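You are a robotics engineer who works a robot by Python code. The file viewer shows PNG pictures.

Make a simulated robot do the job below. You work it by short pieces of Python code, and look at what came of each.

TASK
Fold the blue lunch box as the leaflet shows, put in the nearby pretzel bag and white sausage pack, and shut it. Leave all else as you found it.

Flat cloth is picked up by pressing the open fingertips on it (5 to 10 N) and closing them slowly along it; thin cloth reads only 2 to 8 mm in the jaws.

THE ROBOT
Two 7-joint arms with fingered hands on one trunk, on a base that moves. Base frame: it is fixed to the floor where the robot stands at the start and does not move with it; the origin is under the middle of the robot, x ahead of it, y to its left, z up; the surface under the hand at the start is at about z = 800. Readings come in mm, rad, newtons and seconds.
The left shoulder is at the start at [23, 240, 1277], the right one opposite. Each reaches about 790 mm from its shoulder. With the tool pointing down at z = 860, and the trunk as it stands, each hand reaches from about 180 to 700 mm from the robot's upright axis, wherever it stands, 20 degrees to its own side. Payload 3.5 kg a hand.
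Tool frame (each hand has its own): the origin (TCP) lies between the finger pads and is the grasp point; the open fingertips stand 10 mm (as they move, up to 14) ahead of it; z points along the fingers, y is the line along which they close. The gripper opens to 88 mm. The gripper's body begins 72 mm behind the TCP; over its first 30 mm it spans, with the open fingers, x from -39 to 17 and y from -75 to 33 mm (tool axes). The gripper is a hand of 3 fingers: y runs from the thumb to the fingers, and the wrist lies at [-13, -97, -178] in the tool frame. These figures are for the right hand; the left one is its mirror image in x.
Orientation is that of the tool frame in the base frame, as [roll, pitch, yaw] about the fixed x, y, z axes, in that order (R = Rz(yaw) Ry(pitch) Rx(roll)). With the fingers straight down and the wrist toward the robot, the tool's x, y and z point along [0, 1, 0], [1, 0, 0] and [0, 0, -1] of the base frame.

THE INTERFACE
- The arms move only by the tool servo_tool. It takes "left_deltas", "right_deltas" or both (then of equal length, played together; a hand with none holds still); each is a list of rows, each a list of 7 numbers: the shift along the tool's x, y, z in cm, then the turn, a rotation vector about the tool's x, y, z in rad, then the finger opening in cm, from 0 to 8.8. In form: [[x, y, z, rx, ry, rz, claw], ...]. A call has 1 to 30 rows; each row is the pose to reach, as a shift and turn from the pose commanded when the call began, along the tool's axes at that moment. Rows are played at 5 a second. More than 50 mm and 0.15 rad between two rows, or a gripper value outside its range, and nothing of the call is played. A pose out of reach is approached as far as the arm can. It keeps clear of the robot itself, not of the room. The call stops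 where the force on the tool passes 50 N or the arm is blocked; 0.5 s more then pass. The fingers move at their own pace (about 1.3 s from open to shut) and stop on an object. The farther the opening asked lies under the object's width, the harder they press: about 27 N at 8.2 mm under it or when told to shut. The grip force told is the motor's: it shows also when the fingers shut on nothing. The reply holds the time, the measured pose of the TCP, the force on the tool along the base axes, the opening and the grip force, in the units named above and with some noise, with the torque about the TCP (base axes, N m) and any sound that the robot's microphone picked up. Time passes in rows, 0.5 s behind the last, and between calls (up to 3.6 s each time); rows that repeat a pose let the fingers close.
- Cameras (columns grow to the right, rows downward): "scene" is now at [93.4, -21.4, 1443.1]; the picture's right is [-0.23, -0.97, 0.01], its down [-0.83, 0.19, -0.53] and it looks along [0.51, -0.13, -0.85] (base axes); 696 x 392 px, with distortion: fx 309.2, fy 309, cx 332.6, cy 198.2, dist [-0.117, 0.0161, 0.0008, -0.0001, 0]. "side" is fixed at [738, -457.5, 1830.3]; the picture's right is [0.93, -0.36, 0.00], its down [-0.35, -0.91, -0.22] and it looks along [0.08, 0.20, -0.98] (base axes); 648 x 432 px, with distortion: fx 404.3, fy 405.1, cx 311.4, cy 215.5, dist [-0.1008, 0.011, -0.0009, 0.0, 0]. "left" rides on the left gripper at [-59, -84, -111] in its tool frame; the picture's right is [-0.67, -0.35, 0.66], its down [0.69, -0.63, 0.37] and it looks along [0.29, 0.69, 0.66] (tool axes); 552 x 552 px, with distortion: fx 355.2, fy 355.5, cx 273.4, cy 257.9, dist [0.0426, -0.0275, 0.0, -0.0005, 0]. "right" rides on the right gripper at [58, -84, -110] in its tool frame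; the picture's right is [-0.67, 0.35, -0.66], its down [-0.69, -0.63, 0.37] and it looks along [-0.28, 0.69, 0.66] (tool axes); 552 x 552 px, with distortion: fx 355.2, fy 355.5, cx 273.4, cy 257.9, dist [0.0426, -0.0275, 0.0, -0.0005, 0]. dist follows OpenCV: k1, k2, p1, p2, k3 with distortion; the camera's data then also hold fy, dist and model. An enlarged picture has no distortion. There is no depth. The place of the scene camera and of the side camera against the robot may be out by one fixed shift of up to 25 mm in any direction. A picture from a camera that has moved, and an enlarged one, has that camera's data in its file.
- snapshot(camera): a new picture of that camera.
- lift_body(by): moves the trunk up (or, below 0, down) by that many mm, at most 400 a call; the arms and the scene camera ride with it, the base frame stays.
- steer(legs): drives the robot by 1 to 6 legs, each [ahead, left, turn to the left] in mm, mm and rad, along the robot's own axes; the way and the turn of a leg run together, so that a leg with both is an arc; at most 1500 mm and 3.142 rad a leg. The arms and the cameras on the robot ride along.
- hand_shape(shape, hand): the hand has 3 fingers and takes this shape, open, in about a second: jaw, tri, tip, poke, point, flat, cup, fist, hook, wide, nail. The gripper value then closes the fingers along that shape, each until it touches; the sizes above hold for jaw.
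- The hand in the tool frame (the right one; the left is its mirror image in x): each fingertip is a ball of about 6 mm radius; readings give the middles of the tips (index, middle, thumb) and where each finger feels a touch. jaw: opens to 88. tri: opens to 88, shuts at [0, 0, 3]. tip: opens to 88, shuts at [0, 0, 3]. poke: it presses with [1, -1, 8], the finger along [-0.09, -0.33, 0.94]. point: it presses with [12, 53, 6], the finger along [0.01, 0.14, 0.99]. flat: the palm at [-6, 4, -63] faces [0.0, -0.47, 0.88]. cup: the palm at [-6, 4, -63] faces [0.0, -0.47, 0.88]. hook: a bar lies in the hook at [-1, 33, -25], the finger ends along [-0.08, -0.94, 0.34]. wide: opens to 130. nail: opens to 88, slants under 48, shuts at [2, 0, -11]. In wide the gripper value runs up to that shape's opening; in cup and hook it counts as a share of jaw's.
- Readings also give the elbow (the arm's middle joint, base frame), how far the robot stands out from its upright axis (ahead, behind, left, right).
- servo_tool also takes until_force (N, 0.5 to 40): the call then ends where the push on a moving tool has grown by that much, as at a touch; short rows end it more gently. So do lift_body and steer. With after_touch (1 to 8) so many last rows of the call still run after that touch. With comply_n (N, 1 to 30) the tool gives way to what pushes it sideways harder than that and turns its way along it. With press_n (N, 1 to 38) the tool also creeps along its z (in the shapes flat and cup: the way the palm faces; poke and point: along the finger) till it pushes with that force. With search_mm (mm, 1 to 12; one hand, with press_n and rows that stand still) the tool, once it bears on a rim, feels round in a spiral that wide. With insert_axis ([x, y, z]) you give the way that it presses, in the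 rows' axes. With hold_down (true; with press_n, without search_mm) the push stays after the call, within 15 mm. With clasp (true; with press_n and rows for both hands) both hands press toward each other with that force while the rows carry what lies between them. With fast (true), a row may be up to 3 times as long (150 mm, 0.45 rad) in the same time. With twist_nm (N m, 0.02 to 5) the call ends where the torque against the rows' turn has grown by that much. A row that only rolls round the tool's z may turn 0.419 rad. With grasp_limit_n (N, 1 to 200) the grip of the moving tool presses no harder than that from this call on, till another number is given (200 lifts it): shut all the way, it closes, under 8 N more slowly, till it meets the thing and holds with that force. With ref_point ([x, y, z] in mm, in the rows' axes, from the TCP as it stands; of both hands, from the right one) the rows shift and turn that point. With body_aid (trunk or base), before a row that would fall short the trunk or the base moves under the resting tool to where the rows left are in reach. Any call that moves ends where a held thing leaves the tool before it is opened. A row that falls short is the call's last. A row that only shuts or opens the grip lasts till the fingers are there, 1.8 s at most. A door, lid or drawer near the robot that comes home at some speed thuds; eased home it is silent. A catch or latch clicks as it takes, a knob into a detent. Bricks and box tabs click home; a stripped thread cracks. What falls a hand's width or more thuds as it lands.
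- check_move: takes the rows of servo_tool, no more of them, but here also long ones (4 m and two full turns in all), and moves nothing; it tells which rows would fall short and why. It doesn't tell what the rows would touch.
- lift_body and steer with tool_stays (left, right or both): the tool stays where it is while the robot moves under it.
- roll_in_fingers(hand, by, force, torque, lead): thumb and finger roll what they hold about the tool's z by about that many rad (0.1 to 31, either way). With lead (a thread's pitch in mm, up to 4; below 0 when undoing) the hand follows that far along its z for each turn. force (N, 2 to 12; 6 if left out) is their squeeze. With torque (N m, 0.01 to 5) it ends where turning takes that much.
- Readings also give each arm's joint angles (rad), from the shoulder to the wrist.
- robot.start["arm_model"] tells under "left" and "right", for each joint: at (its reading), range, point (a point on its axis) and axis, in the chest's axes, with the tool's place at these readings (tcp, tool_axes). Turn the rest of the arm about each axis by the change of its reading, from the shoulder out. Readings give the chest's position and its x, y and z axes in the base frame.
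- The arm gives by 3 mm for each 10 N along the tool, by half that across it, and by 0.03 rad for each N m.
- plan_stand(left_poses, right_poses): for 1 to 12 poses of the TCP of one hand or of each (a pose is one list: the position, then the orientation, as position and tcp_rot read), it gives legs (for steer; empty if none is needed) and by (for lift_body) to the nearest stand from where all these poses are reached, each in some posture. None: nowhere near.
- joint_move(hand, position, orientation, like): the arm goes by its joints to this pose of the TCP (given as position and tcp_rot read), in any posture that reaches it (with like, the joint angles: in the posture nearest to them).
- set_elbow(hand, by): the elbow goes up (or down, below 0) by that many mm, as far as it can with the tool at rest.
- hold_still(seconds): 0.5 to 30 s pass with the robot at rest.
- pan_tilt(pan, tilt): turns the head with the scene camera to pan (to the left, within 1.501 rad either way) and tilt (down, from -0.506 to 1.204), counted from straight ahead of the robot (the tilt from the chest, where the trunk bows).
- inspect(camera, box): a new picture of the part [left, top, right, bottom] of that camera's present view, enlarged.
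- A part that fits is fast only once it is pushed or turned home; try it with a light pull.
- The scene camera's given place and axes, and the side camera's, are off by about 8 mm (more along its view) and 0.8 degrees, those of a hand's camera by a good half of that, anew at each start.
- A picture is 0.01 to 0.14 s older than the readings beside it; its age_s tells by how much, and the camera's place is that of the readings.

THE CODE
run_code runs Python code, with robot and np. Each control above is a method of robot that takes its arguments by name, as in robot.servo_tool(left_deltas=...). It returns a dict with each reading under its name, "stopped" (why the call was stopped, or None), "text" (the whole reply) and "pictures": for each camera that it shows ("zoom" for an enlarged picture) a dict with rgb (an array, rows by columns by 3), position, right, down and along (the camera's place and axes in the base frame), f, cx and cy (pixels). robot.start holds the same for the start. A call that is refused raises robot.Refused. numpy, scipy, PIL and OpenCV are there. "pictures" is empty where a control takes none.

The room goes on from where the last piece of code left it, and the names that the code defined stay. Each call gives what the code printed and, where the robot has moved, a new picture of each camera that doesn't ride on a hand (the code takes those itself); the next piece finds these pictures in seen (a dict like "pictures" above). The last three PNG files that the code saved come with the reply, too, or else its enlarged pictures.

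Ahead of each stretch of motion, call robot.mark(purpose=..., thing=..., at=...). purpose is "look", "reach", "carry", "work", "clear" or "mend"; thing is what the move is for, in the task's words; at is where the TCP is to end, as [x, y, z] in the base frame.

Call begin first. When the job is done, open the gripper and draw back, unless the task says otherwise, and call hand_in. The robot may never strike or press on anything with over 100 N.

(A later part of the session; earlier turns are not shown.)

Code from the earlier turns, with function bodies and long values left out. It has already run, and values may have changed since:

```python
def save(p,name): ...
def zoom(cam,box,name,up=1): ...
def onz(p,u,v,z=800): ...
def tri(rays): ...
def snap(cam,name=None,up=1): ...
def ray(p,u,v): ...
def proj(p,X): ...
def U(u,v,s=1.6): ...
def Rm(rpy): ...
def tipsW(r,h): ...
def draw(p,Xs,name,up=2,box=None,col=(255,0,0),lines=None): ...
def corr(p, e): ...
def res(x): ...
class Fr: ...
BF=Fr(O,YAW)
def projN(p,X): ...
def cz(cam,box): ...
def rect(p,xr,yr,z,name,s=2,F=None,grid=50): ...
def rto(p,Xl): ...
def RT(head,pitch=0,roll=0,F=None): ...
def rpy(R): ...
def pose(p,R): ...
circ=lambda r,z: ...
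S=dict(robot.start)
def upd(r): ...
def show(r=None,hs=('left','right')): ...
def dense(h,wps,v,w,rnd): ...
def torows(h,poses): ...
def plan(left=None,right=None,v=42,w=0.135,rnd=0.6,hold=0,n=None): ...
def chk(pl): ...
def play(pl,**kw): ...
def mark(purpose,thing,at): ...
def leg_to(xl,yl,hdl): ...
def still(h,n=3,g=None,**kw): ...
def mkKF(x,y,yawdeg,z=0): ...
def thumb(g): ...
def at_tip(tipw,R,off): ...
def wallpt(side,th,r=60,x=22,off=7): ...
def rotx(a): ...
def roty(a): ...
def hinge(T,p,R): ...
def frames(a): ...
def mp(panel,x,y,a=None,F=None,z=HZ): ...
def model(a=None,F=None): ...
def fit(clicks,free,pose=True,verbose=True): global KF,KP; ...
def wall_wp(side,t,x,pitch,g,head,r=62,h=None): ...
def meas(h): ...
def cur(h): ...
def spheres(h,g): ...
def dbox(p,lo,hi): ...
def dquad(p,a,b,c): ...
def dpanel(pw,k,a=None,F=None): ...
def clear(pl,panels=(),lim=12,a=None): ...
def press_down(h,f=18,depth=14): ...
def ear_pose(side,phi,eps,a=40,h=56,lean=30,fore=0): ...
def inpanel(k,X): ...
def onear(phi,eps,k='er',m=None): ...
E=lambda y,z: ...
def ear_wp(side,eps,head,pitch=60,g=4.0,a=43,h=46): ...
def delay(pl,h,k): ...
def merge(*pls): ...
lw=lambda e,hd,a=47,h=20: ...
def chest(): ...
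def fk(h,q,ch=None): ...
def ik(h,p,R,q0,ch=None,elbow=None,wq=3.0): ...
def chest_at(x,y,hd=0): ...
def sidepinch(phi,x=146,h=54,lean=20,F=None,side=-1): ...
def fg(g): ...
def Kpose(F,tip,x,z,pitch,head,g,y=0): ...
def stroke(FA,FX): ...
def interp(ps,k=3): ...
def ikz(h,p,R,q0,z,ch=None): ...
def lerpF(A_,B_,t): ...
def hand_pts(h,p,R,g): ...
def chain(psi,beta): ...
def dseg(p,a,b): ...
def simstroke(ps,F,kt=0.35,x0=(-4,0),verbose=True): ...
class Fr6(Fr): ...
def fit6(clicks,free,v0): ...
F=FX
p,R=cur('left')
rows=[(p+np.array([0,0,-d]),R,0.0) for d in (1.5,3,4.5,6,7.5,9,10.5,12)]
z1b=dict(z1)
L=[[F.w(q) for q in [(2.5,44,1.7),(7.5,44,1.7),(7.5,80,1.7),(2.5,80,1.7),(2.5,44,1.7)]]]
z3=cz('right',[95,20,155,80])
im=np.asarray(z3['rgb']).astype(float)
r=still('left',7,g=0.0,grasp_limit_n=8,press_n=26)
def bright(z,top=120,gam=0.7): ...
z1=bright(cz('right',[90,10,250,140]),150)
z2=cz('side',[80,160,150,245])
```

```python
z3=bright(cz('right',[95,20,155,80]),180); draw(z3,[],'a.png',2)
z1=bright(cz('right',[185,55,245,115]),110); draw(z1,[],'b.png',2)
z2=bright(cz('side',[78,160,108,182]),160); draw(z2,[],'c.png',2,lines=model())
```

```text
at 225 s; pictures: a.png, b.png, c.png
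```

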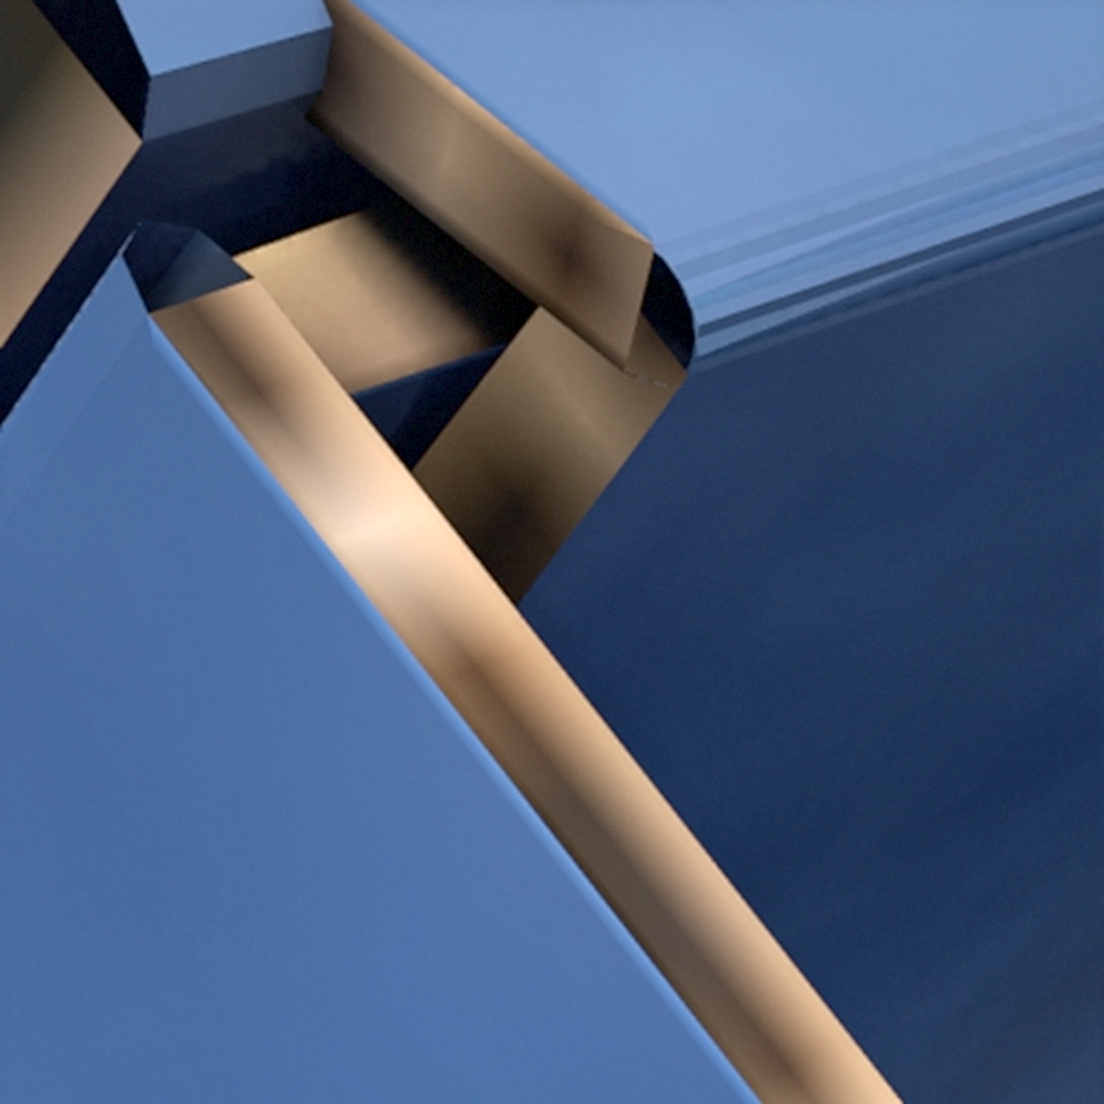

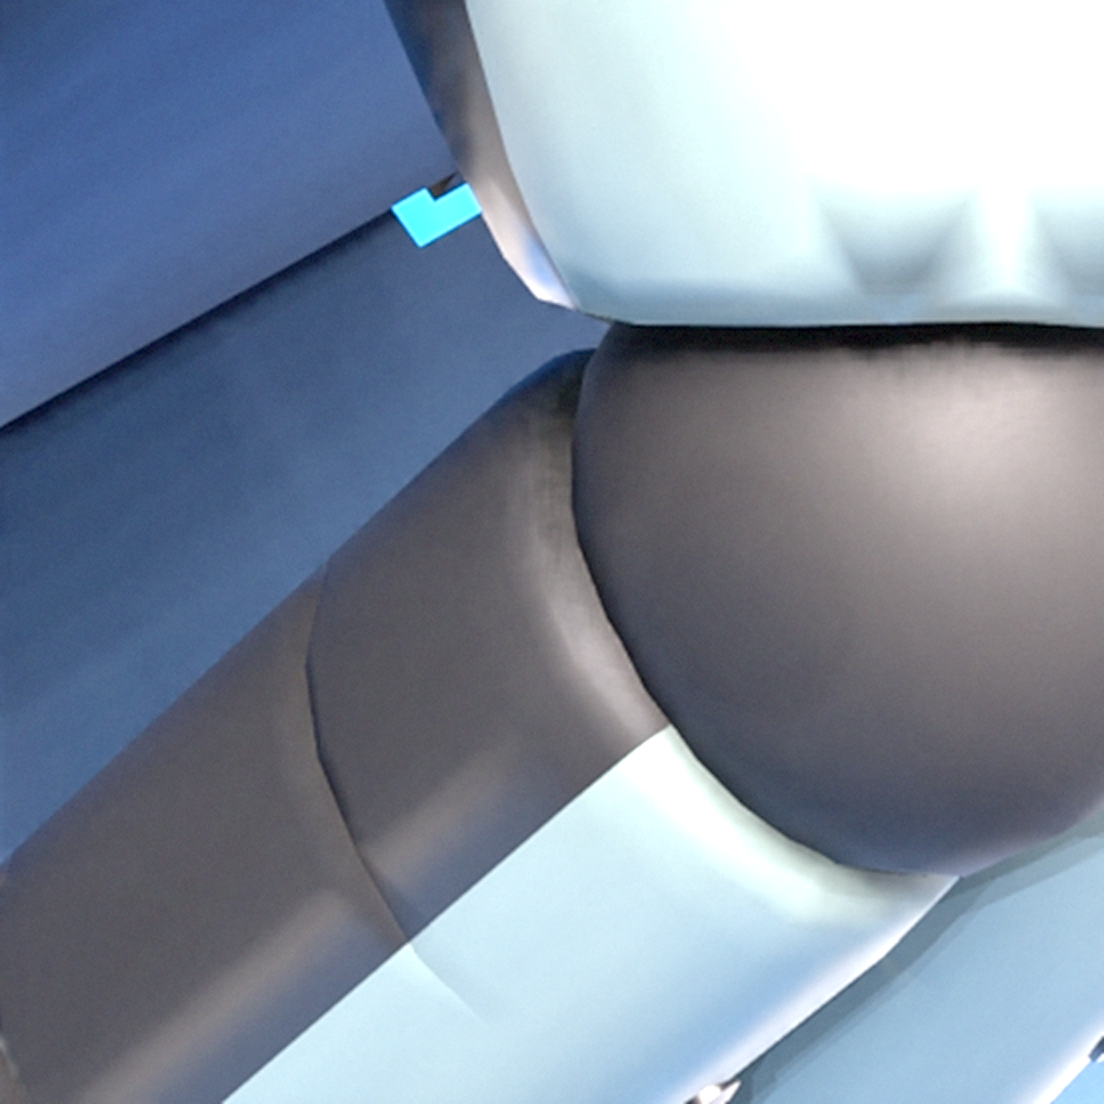

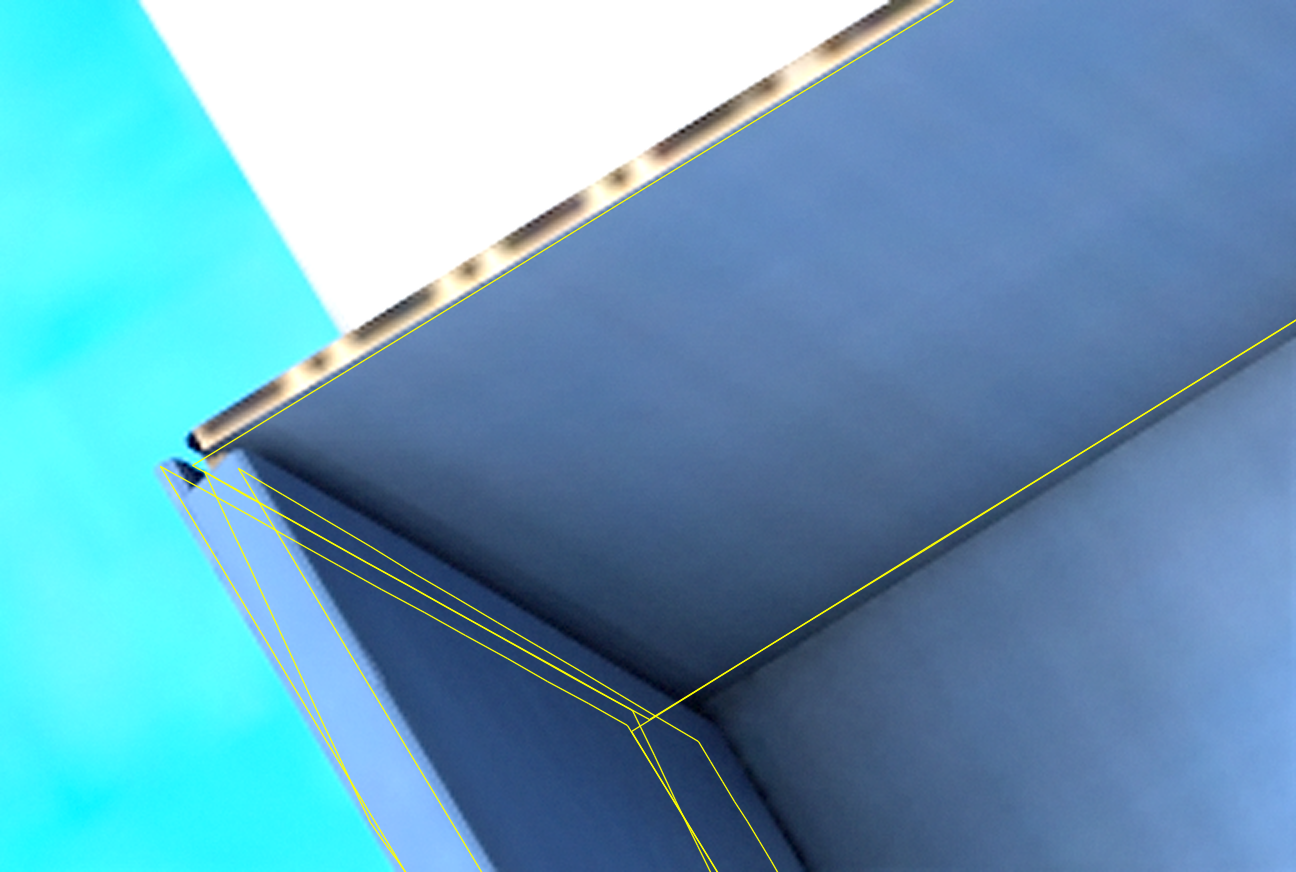

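```python
p,R=meas('left'); print(F.l(p), F.l(cur('left')[0]))
rows=[(F.w((2.5,-55.5,13)),RT(0,-4,F=F),1.9),(F.w((3,-55.5,20)),RT(0,-3,F=F),2.6),(F.w((3.5,-55.5,30)),RT(0,-2,F=F),2.8)]
mark('reach','blue lunch box: top strip of the front wall',F.w((10,-55,92)))
r=play({'left':rows},grasp_limit_n=200); show(r,('left',))
print('tips KF',F.l(tipsW(S,'left')).round(1))
z1=bright(cz('right',[90,10,250,140]),150); draw(z1,[],'a.png',2)
z2=cz('side',[80,160,150,245]); draw(z2,[],'b.png',2)
```

```text
[  2.925 -54.805  10.2  ] [  1.966 -54.824   2.916]
 | left_touch: [[-5.0, 14.9, 4.4], [10.4, 15.1, 3.8], -]
 | right_still pressing with: 16
 | right_touch: [[5.1, 0.0, 3.6], [-10.0, -0.1, 2.2], [0.6, -2.9, 1.2]]
 | left joints allow a turn about the tool's z of: [3.316, -0.698]
left tcp [-180.4   55.7   28.7] y [ 1.   -0.   -0.05] z [-0.05 -0.   -1.  ] F [ 1.2 -0.2  0.9] w 26.3 g 0.0 elbow [-487.  204.   89.]
   tips [[-160.3, 50.4, 25.9], [-159.8, 65.6, 25.7], [-196.2, 54.6, 27.7]] q [0.29, 0.2, -0.38, 2.04, 0.61, -1.94, 1.13]
t 225.7 robot [-618.7  -77.7] 0.0 chest [-615.  -78.  380.]
tips KF [[ 23.2 -60.2  25.9]
 [ 23.7 -45.   25.7]
 [-12.7 -56.   27.7]]
at 226 s; pictures: scene, side, a.png, b.png
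```

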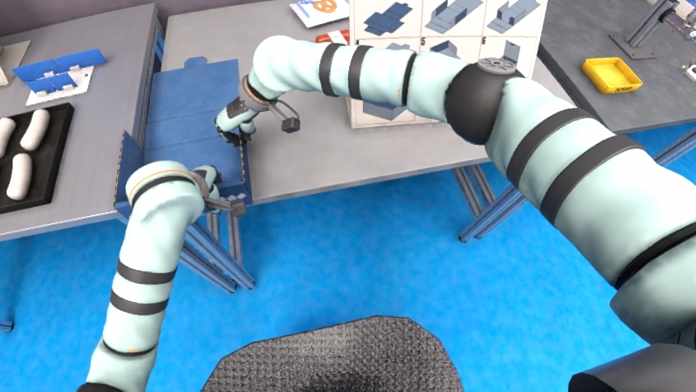

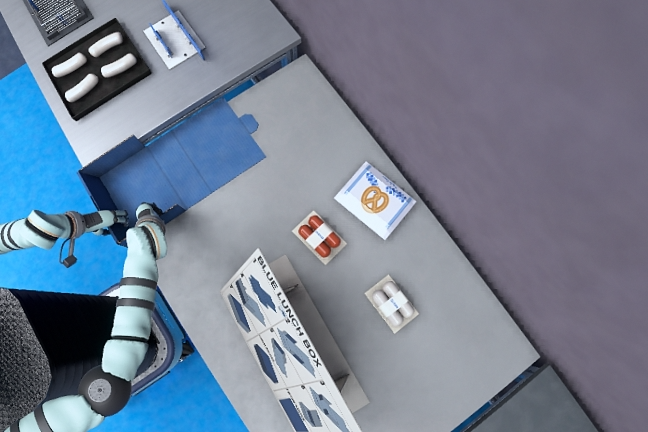

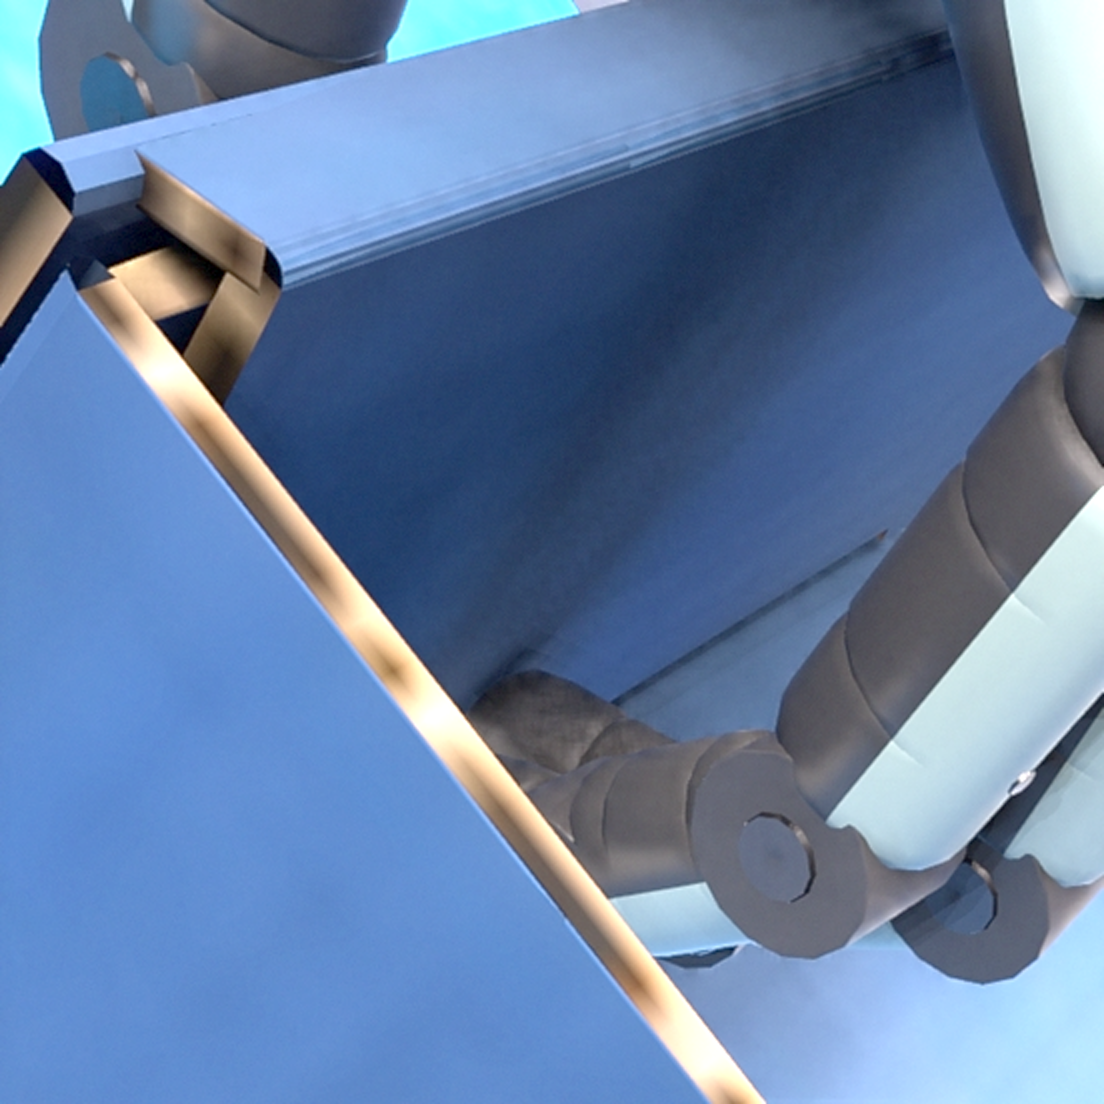

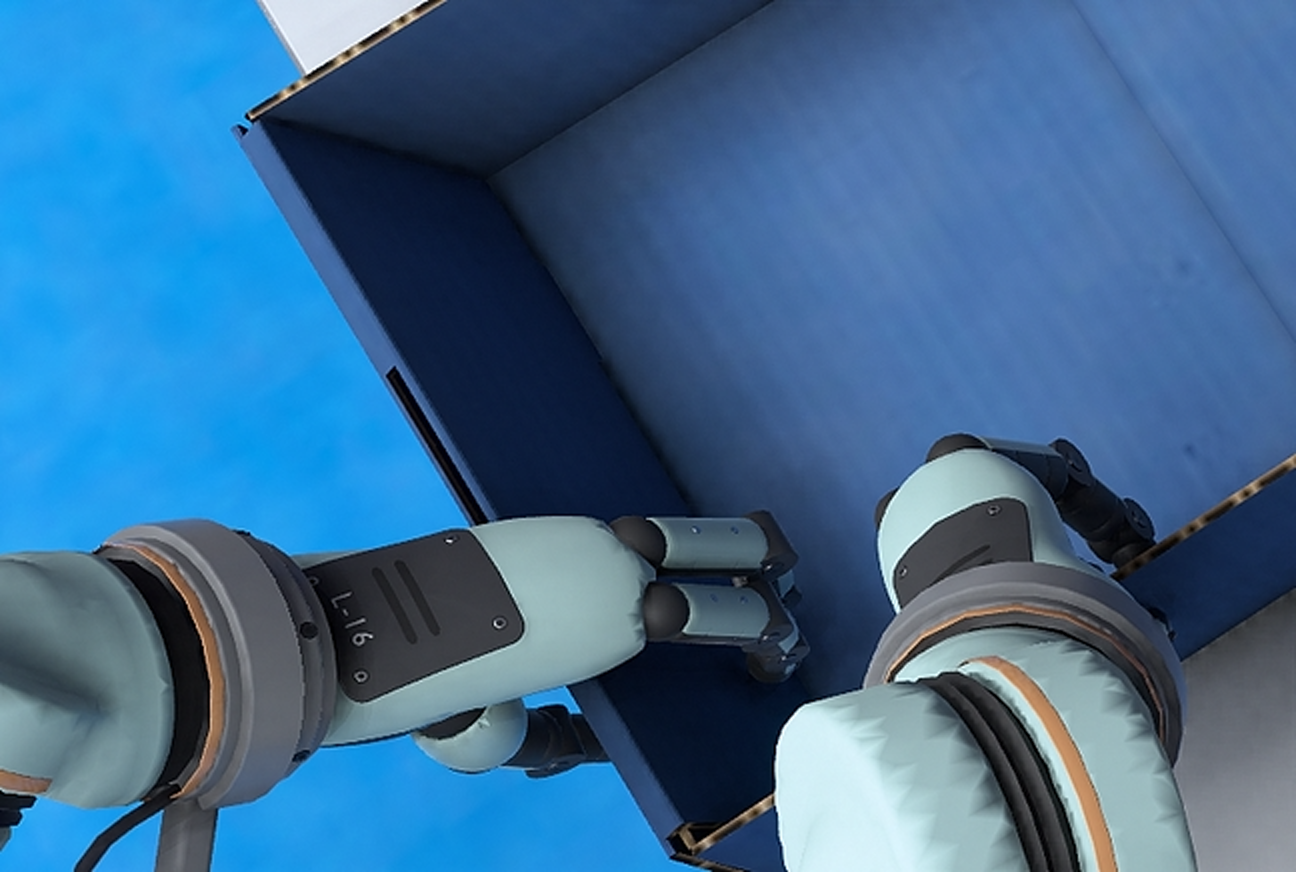

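```python
rowsL=plan(left=[(F.w((3.5,-20,24)),RT(0,-2,F=F),2.6),(F.w((3.5,5,19.5)),RT(0,-3,F=F),2.4)],v=16)['left']+[(F.w((2.3,5,19.5)),RT(0,-3,F=F),0.0)]*4
t=chk({'left':rowsL}); print(t)
Rr=RT(64,4,F=F); off=np.array([2.5,-1.25,2.4])
Ph=at_tip(F.w((4.5,-72,97)),Rr,off)
p,R=meas('right')
WR=[(p+[0,0,2],R,1.6),(p+[0,0,22],R,2.2),(F.w((100,-110,100)),RT(85,2,F=F),2.0),(F.w((40,-88,108)),RT(70,4,F=F),0.0),(Ph,Rr,0.0)]
plR=plan(right=WR,v=30); print(chk(plR))
pl=merge({'left':[rowsL[-1]]},plR); clear(pl,panels=('sr',))
```

```text
every row is in reach
left fingertips at the last pose, as now bent (base frame): [[347.0, -19.0, 815.0], [343.0, -7.0, 815.0], [301.0, -26.0, 818.0]]
every row is in reach
right fingertips at the last pose, as now bent (base frame): [[341.0, -90.0, 894.0], [356.0, -92.0, 895.0], [344.0, -100.0, 894.0]]
left 8 rows; near: {'idx-table': (10.3, 0), 'mid-table': (9.4, 7)}
right 8 rows; near: {'idx-sr': (0.4, 0), 'mid-sr': (0.4, 0), 'thumb-sr': (3.0, 0)}
at 226 s; pictures: scene, side
```

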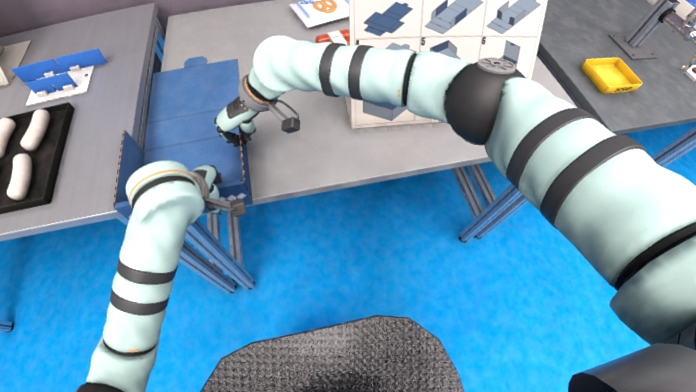

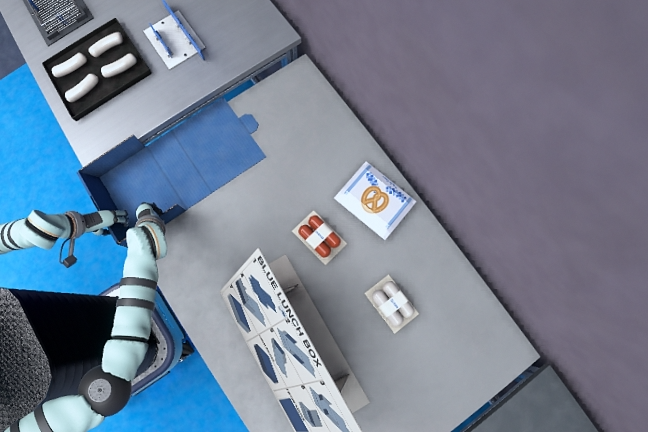

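```python
mark('work','blue lunch box: press the inner wall out against the ears',rowsL[-1][0])
r=play({'left':rowsL}); show(r)
print('tips KF',F.l(tipsW(S,'left')).round(1))
z1=bright(cz('right',[90,0,270,140]),150); draw(z1,[],'a.png',2)
z2=cz('side',[80,160,150,245]); draw(z2,[],'b.png',2,lines=model())
```

```text
| left_mean force: [-2.44, -2.84, 0.53]
 | left_touch: [[-3.5, 9.3, 1.6], [9.9, 9.0, 1.6], [-0.4, -1.2, -0.1]]
 | right_mean force: [-1.88, 0.77, 15.4]
 | right_still pressing with: 16
 | right_touch: [[4.7, 0.7, 3.3], [-10.4, -0.2, 1.9], [0.9, -2.8, 1.1]]
 | left joints allow a turn about the tool's z of: [5.236, -0.873]
left tcp [-182.5  116.4   17.9] y [ 1.   -0.01 -0.04] z [-0.04  0.01 -1.  ] F [-2.8 -3.3  1.1] w 12.5 g 27.0 elbow [-513.  255.   96.]
   tips [[-171.2, 112.1, 16.6], [-170.5, 125.9, 16.7], [-186.9, 114.6, 19.3]] q [0.22, 0.35, -0.29, 2.07, 0.69, -1.83, 1.04]
right tcp [-68.4  -2.5  45.6] y [0.   1.   0.01] z [ 0.15  0.01 -0.99] F [-0.9  1.8 16.2] w 0.0 g 27.0 elbow [-269. -308.  290.]
   tips [[-73.0, 0.9, 46.9], [-59.0, 1.8, 50.4], [-69.0, -7.8, 48.3]] q [1.34, 0.31, -1.29, 0.99, 1.93, -0.92, -0.62]
t 228.0 robot [-618.6  -77.8] 0.0 chest [-616.  -79.  380.]
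tips KF [[12.3  1.5 16.6]
 [13.  15.3 16.7]
 [-3.4  4.  19.3]]
at 228 s; pictures: scene, side, a.png, b.png
```

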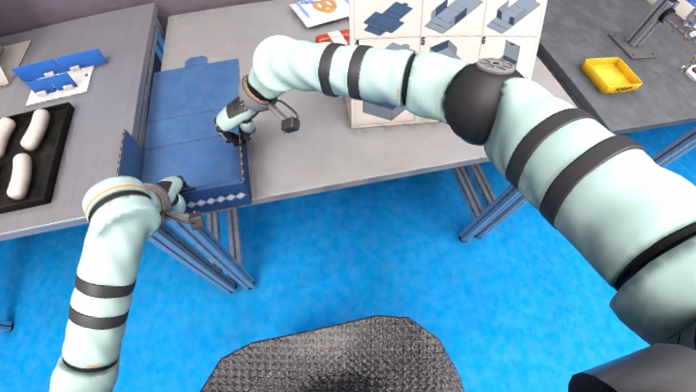

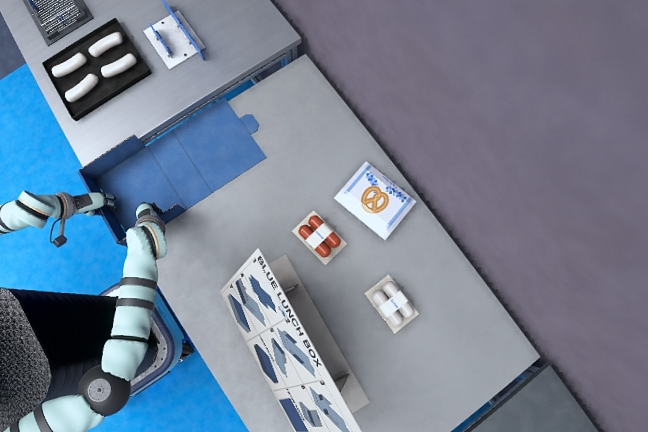

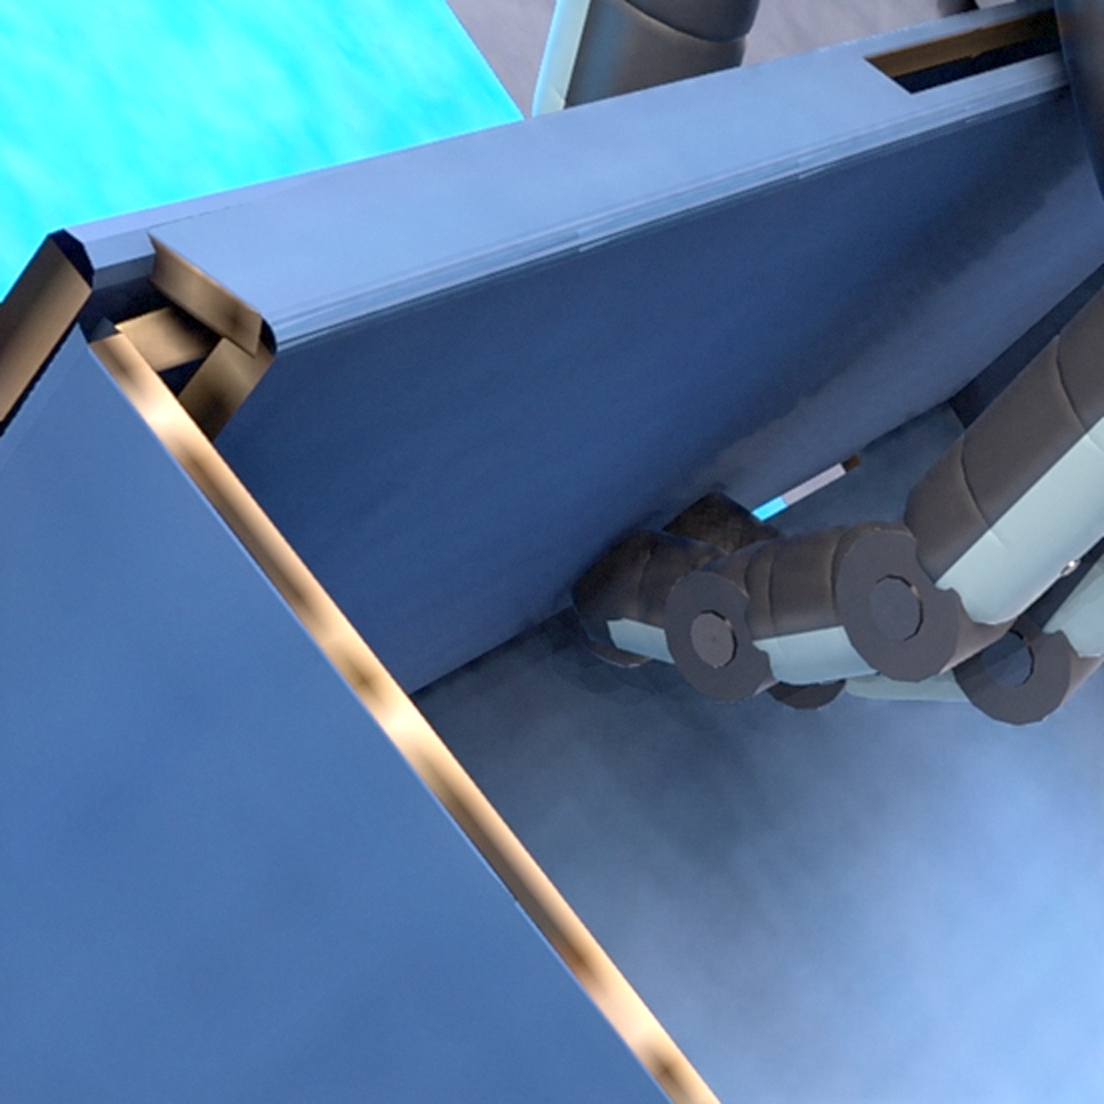

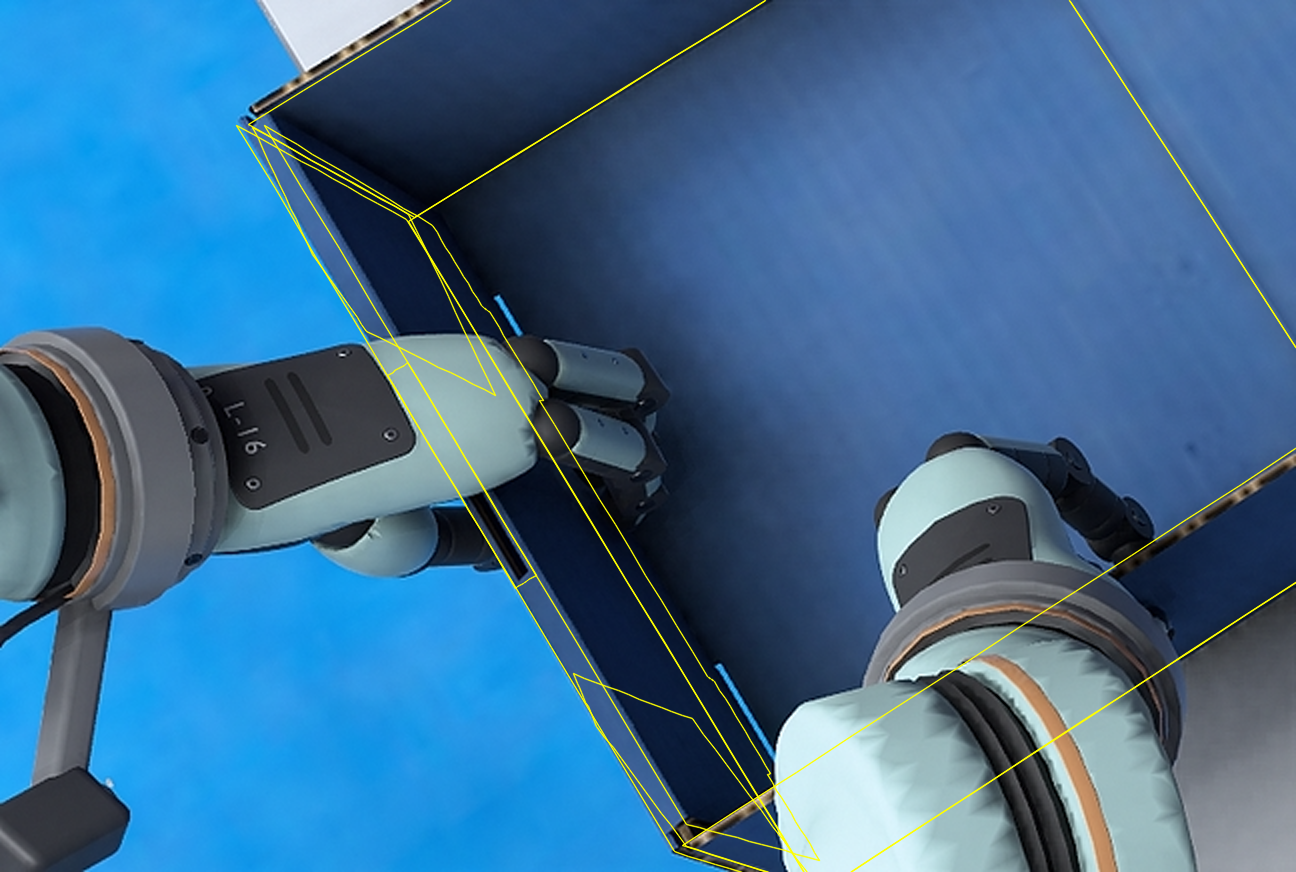

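```python
p,R=meas('right')
WR=[(p+[0,0,0],R,1.4,3),(p+[0,0,22],R,2.2),(F.w((100,-111,100)),RT(85,2,F=F),1.8),(F.w((40,-88,108)),RT(70,4,F=F),0.0),(Ph,Rr,0.0)]
plR=plan(right=WR,v=26,hold=1); print(len(plR['right']),[ (F.l(a[0]).round(0).tolist(),round(a[2],1)) for a in plR['right']])
mark('reach','blue lunch box: top strip of the front wall',Ph)
r=play(plR); show(r)
print('tips KF',F.l(tipsW(S,'right')).round(1))
z1=cz('right',[150,130,400,380]); draw(z1,[],'a.png',2)
z2=cz('side',[80,160,150,245]); draw(z2,[],'b.png',2,lines=model())
z3=cz('left',[0,0,552,552]); draw(z3,[],'c.png',2)
```

```text
10 [([115.0, -113.0, 47.0], 0.4), ([115.0, -113.0, 53.0], 1.2), ([112.0, -113.0, 70.0], 2.1), ([103.0, -111.0, 90.0], 1.9), ([85.0, -105.0, 101.0], 1.4), ([63.0, -97.0, 105.0], 0.7), ([40.0, -88.0, 106.0], 0.0), ([18.0, -77.0, 102.0], 0.0), ([7.0, -72.0, 99.0], 0.0), ([7.0, -72.0, 99.0], 0.0)]
 | left_touch: [[-3.6, 8.3, 2.1], [10.0, 9.0, 1.8], [-0.1, 0.4, -0.4]]
 | right joints allow a turn about the tool's z of: [0.873, -0.175]
left tcp [-181.5  116.2   17.1] y [ 1.   -0.01 -0.04] z [-0.04  0.01 -1.  ] F [ 0.5 -2.4  2. ] w 12.5 g 26.9 elbow [-513.  255.   96.]
   tips [[-169.6, 112.2, 15.3], [-170.1, 125.9, 14.8], [-185.9, 115.7, 17.8]] q [0.22, 0.35, -0.29, 2.08, 0.69, -1.82, 1.04]
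right tcp [-175.1   36.1   96.4] y [0.43 0.9  0.06] z [ 0.02  0.05 -1.  ] F [ 0.5 -0.4 -0.3] w 0.0 g 27.3 elbow [-257. -342.  341.]
   tips [[-179.8, 38.8, 92.8], [-168.1, 33.1, 94.4], [-174.7, 35.6, 95.6]] q [1.48, 0.46, -1.5, 1.66, 1.23, -0.82, 0.83]
t 230.5 robot [-618.6  -77.8] 0.0 chest [-613.  -78.  381.]
tips KF [[  3.7 -71.8  92.8]
 [ 15.4 -77.5  94.4]
 [  8.8 -75.   95.6]]
at 230 s; pictures: scene, side, a.png, b.png, c.png
```

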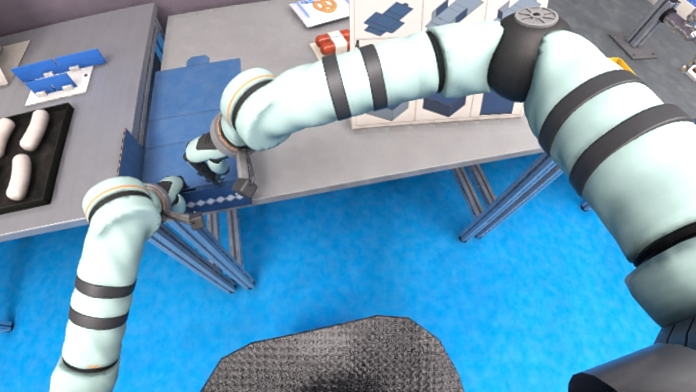

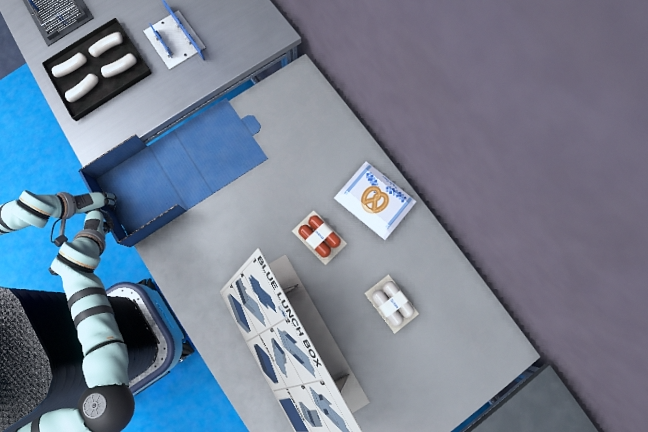

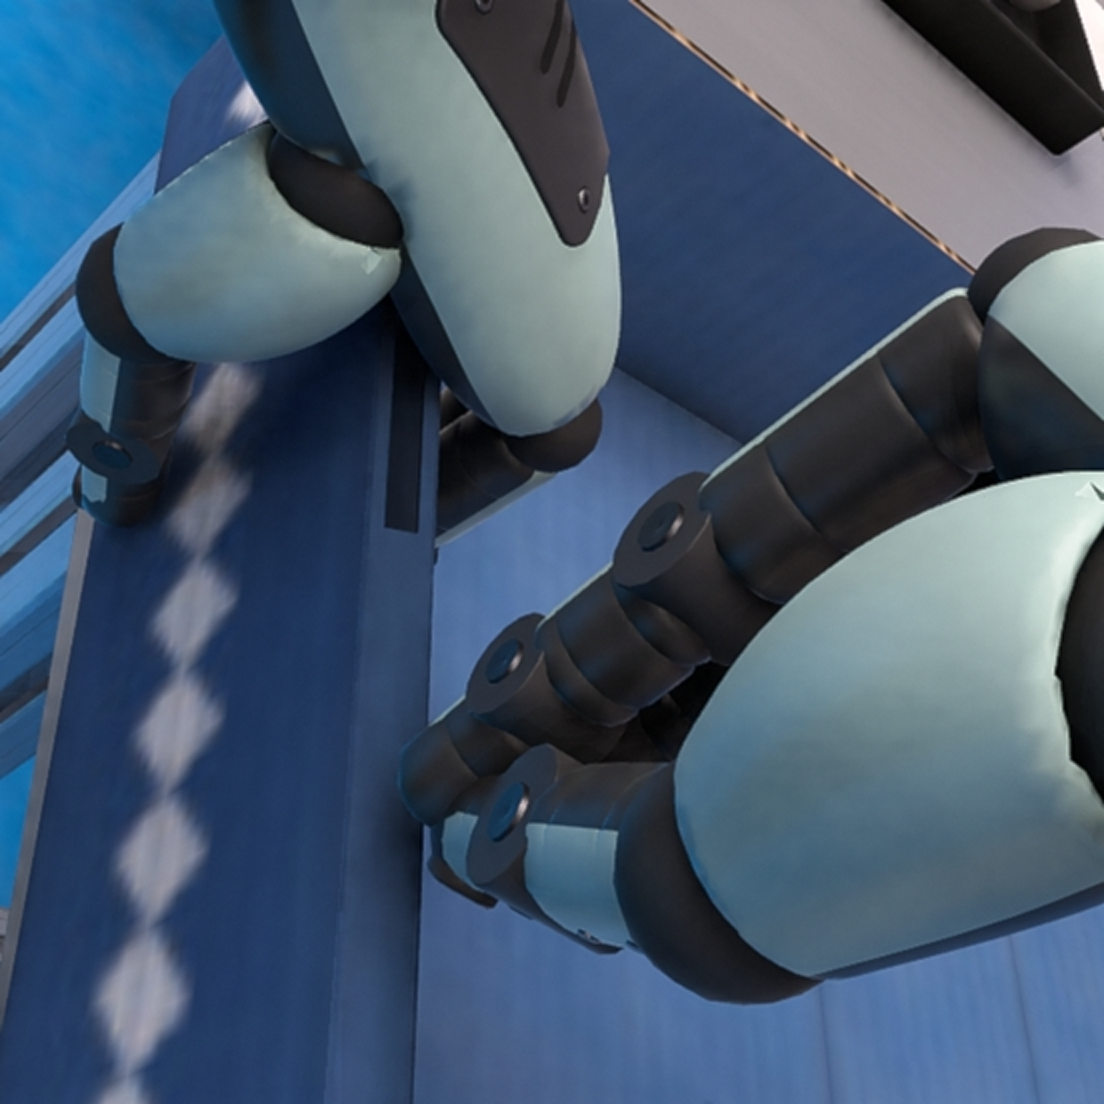

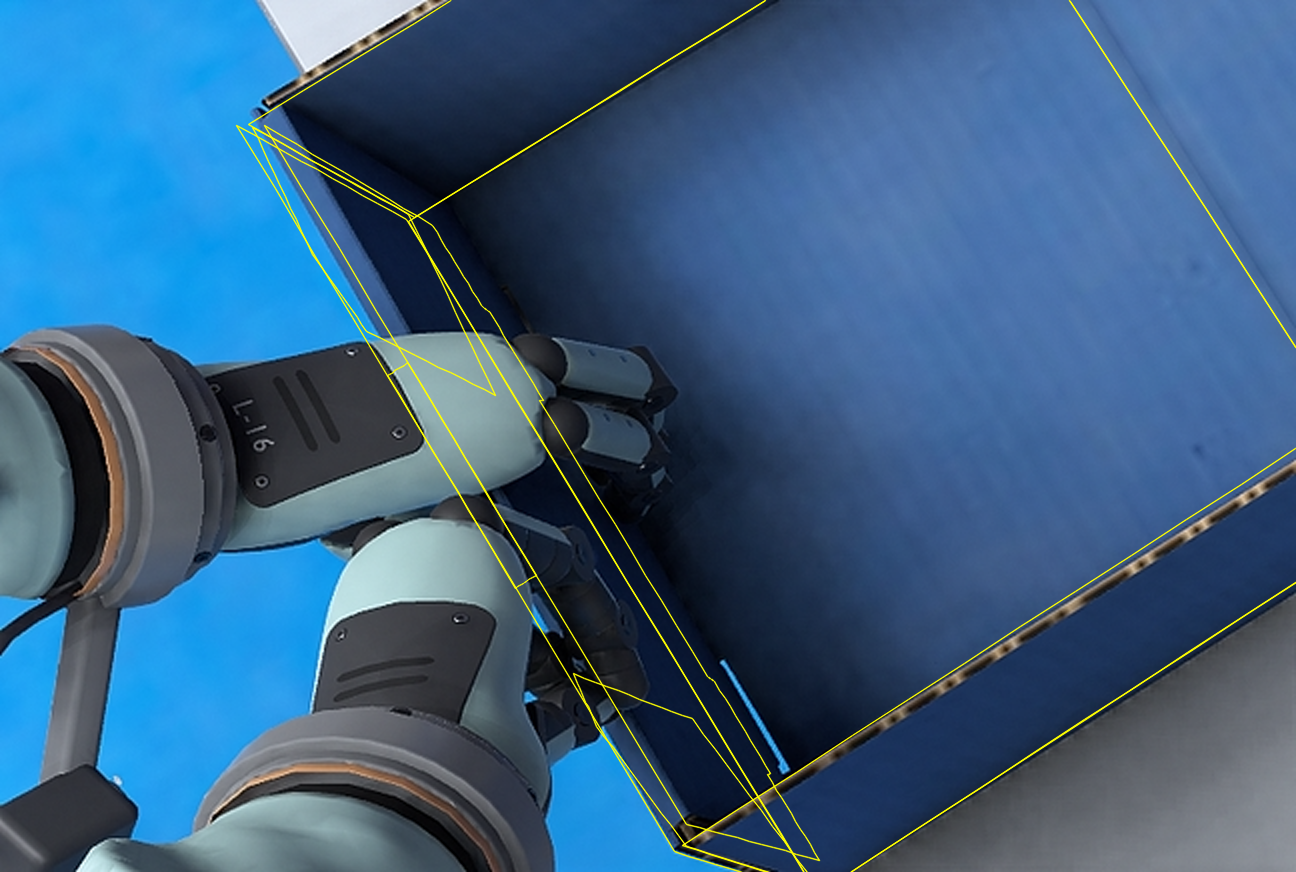

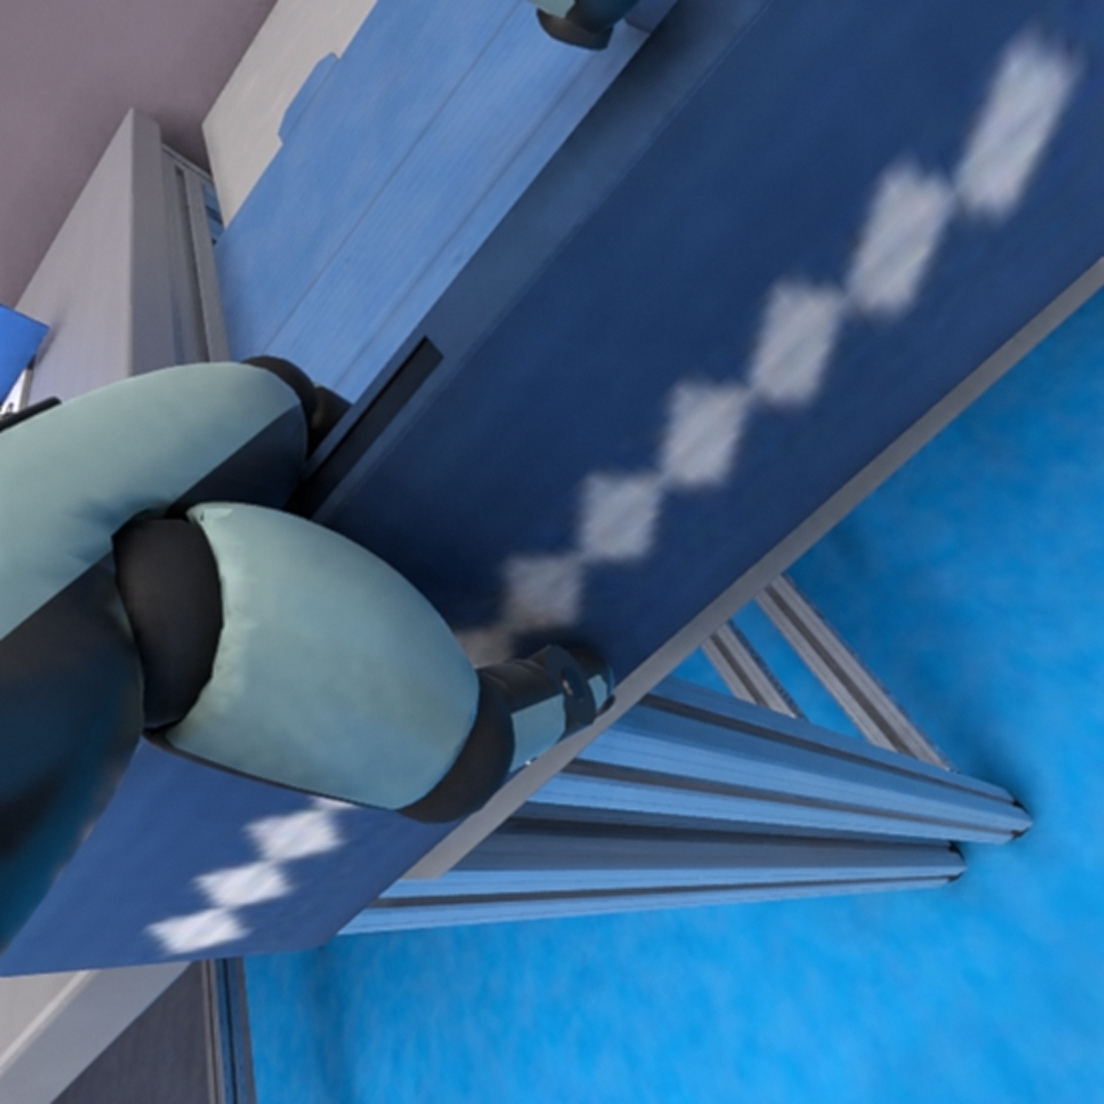

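```python
T=tipsW(S,'right')
print('proj tips right cam',[((proj(z1,t)+.5)*2-.5).round(0).tolist() for t in T])
print('proj tips left cam',[((proj(z3,t)+.5)*2-.5).round(0).tolist() for t in T])
for uv in [(425,700),(420,900),(345,900),(386,528),(418,533)]:
    print(uv,F.l(onz(z1,U(*uv,2),F.w((0,0,81.5))[2])).round(1))
for uv in [(600,100),(680,5),(425,337),(443,358),(760,10)]:
    print('L',uv,F.l(onz(z3,U(*uv,2),F.w((0,0,81.5))[2])).round(1))
for uv in [(690,818),(283,108),(256,112),(673,848)]:
    print('S',uv,F.l(onz(z2,U(*uv,2),F.w((0,0,81))[2])).round(1))
```

```text
proj tips right cam [[459.0, 777.0], [555.0, 853.0], [515.0, 811.0]]
proj tips left cam [[620.0, -37.0], [598.0, -116.0], [602.0, -100.0]]
Traceback (most recent call last):
  File "code103", line 5, in <module>
    print(uv,F.l(onz(z1,U(*uv,2),F.w((0,0,81.5))[2])).round(1))
                 ~~~^^^^^^^^^^^^^^^^^^^^^^^^^^^^^^^^
  File "code4", line 5, in onz
    o,d=ray(p,u,v); return o+d*(z-o[2])/d[2]
        ~~~^^^^^^^
  File "code6", line 5, in ray
    else: xy=((u-p['cx'])/p['f'],(v-p['cy'])/p['f'])
               ~^~~~~~~~
TypeError: unsupported operand type(s) for -: 'tuple' and 'float'
at 230 s; pictures: none, as the robot has not moved
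```

```python
def at(p,u,v,z,Fm=None,up=2):
    Fm=Fm or BF; uv=U(u,v,up); return Fm.l(onz(p,uv[0],uv[1],Fm.w((0,0,z))[2]))
for uv in [(425,700),(420,900),(345,900),(386,528),(418,533)]: print(uv,at(z1,*uv,81.5,F).round(1))
for uv in [(600,100),(680,5),(425,337),(443,358),(760,10)]: print('L',uv,at(z3,*uv,81.5,F).round(1))
for uv in [(690,818),(283,108),(256,112),(673,848)]: print('S',uv,at(z2,*uv,81,F).round(1))
print('idx ball',at(z1,440,775,92.8,F).round(1))
```

```text
(425, 700) [  7.8 -56.9  81.5]
(420, 900) [  7.8 -80.6  81.5]
(345, 900) [ -1.8 -82.9  81.5]
(386, 528) [  1.4 -36.2  81.5]
(418, 533) [  6.2 -34.8  81.5]
L (600, 100) [ 12.  -64.4  81.5]
L (680, 5) [ 11.2 -76.6  81.5]
L (425, 337) [  9.3 -30.7  81.5]
L (443, 358) [  2.9 -31.4  81.5]
L (760, 10) [ -1.5 -78.3  81.5]
S (690, 818) [   6.1 -108.4   81. ]
S (283, 108) [ 10.6 109.   81. ]
S (256, 112) [  4.5 112.   81. ]
S (673, 848) [  -0.9 -112.4   81. ]
idx ball [  1.2 -72.2  92.8]
at 230 s; pictures: none, as the robot has not moved
```

```python
p,R=cur('right'); d=F.R@np.array([2.3,0,0])
rows=[(p+d*0.7+[0,0,-2],R,0.0)]+[(p+d+[0,0,-z],R,0.0) for z in (4,6,8,10,12)]
mark('work','blue lunch box: press the top of the inner wall down so the tabs drop in',p+d+[0,0,-7])
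r=play({'right':rows},until_force=6); show(r,('right',))
print('tips KF',F.l(tipsW(S,'right')).round(1))
r=still('right',7,press_n=26); show(r); print('tips KF',F.l(tipsW(S,'right')).round(1))
z1=cz('right',[150,130,400,380]); draw(z1,[],'a.png',2)
z2=cz('side',[80,160,150,245]); draw(z2,[],'b.png',2,lines=model())
```

```text
STOPPED: stopped in row 6 (right hand): the force on the tool changed by as much as was asked; the commanded pose now lies on the row's line, as far along as the tool got
 | left_touch: [[-6.7, 9.2, 2.2], [8.7, 8.9, 2.0], [-0.3, -0.3, -0.2]]
 | right joints allow a turn about the tool's z of: [0.873, -0.175]
 | stopped in row 6 (right hand): the force on the tool changed by as much as was asked; the commanded pose now lies on the row's line, as far along as the tool got
right tcp [-174.7   38.3   90.4] y [0.43 0.9  0.06] z [ 0.02  0.05 -1.  ] F [-0.5 -1.   0.7] w 0.0 g 27.4 elbow [-256. -340.  338.]
   tips [[-180.8, 38.6, 88.5], [-167.7, 35.3, 88.4], [-173.4, 38.4, 90.9]] q [1.47, 0.45, -1.5, 1.64, 1.22, -0.8, 0.81]
t 232.2 robot [-618.6  -77.8] 0.0 chest [-612.  -77.  381.]
tips KF [[  2.7 -72.   88.5]
 [ 15.8 -75.3  88.4]
 [ 10.1 -72.2  90.9]]
 | left_mean force: [1.39, 1.07, 0.48]
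 | left_touch: [[-7.1, 9.3, 2.7], [9.3, 8.9, 1.8], [-1.0, -0.5, 0.2]]
 | right_mean force: [0.23, 0.86, 21.58]
 | right_touch: [[2.0, -1.3, 3.1], -, -]
 | right joints allow a turn about the tool's z of: [0.698, -0.175]
left tcp [-182.8  116.1   18.1] y [ 1.   -0.01 -0.04] z [-0.04  0.01 -1.  ] F [ 0.6 -1.3 -0.6] w 11.9 g 27.0 elbow [-506.  253.   98.]
   tips [[-170.7, 108.9, 15.2], [-171.4, 126.1, 15.1], [-186.7, 115.0, 18.3]] q [0.22, 0.35, -0.29, 2.07, 0.69, -1.82, 1.03]
right tcp [-172.7   39.5   82.9] y [0.43 0.9  0.07] z [ 0.02  0.06 -1.  ] F [ 0.   1.3 24.2] w 0.0 g 27.1 elbow [-261. -338.  337.]
   tips [[-178.4, 39.5, 88.9], [-165.8, 36.6, 88.1], [-171.2, 39.1, 89.8]] q [1.46, 0.44, -1.5, 1.62, 1.22, -0.79, 0.8]
t 233.9 robot [-618.7  -77.7] 0.0 chest [-616.  -78.  381.]
tips KF [[  5.1 -71.1  88.9]
 [ 17.7 -74.   88.1]
 [ 12.3 -71.5  89.8]]
at 234 s; pictures: scene, side, a.png, b.png
```

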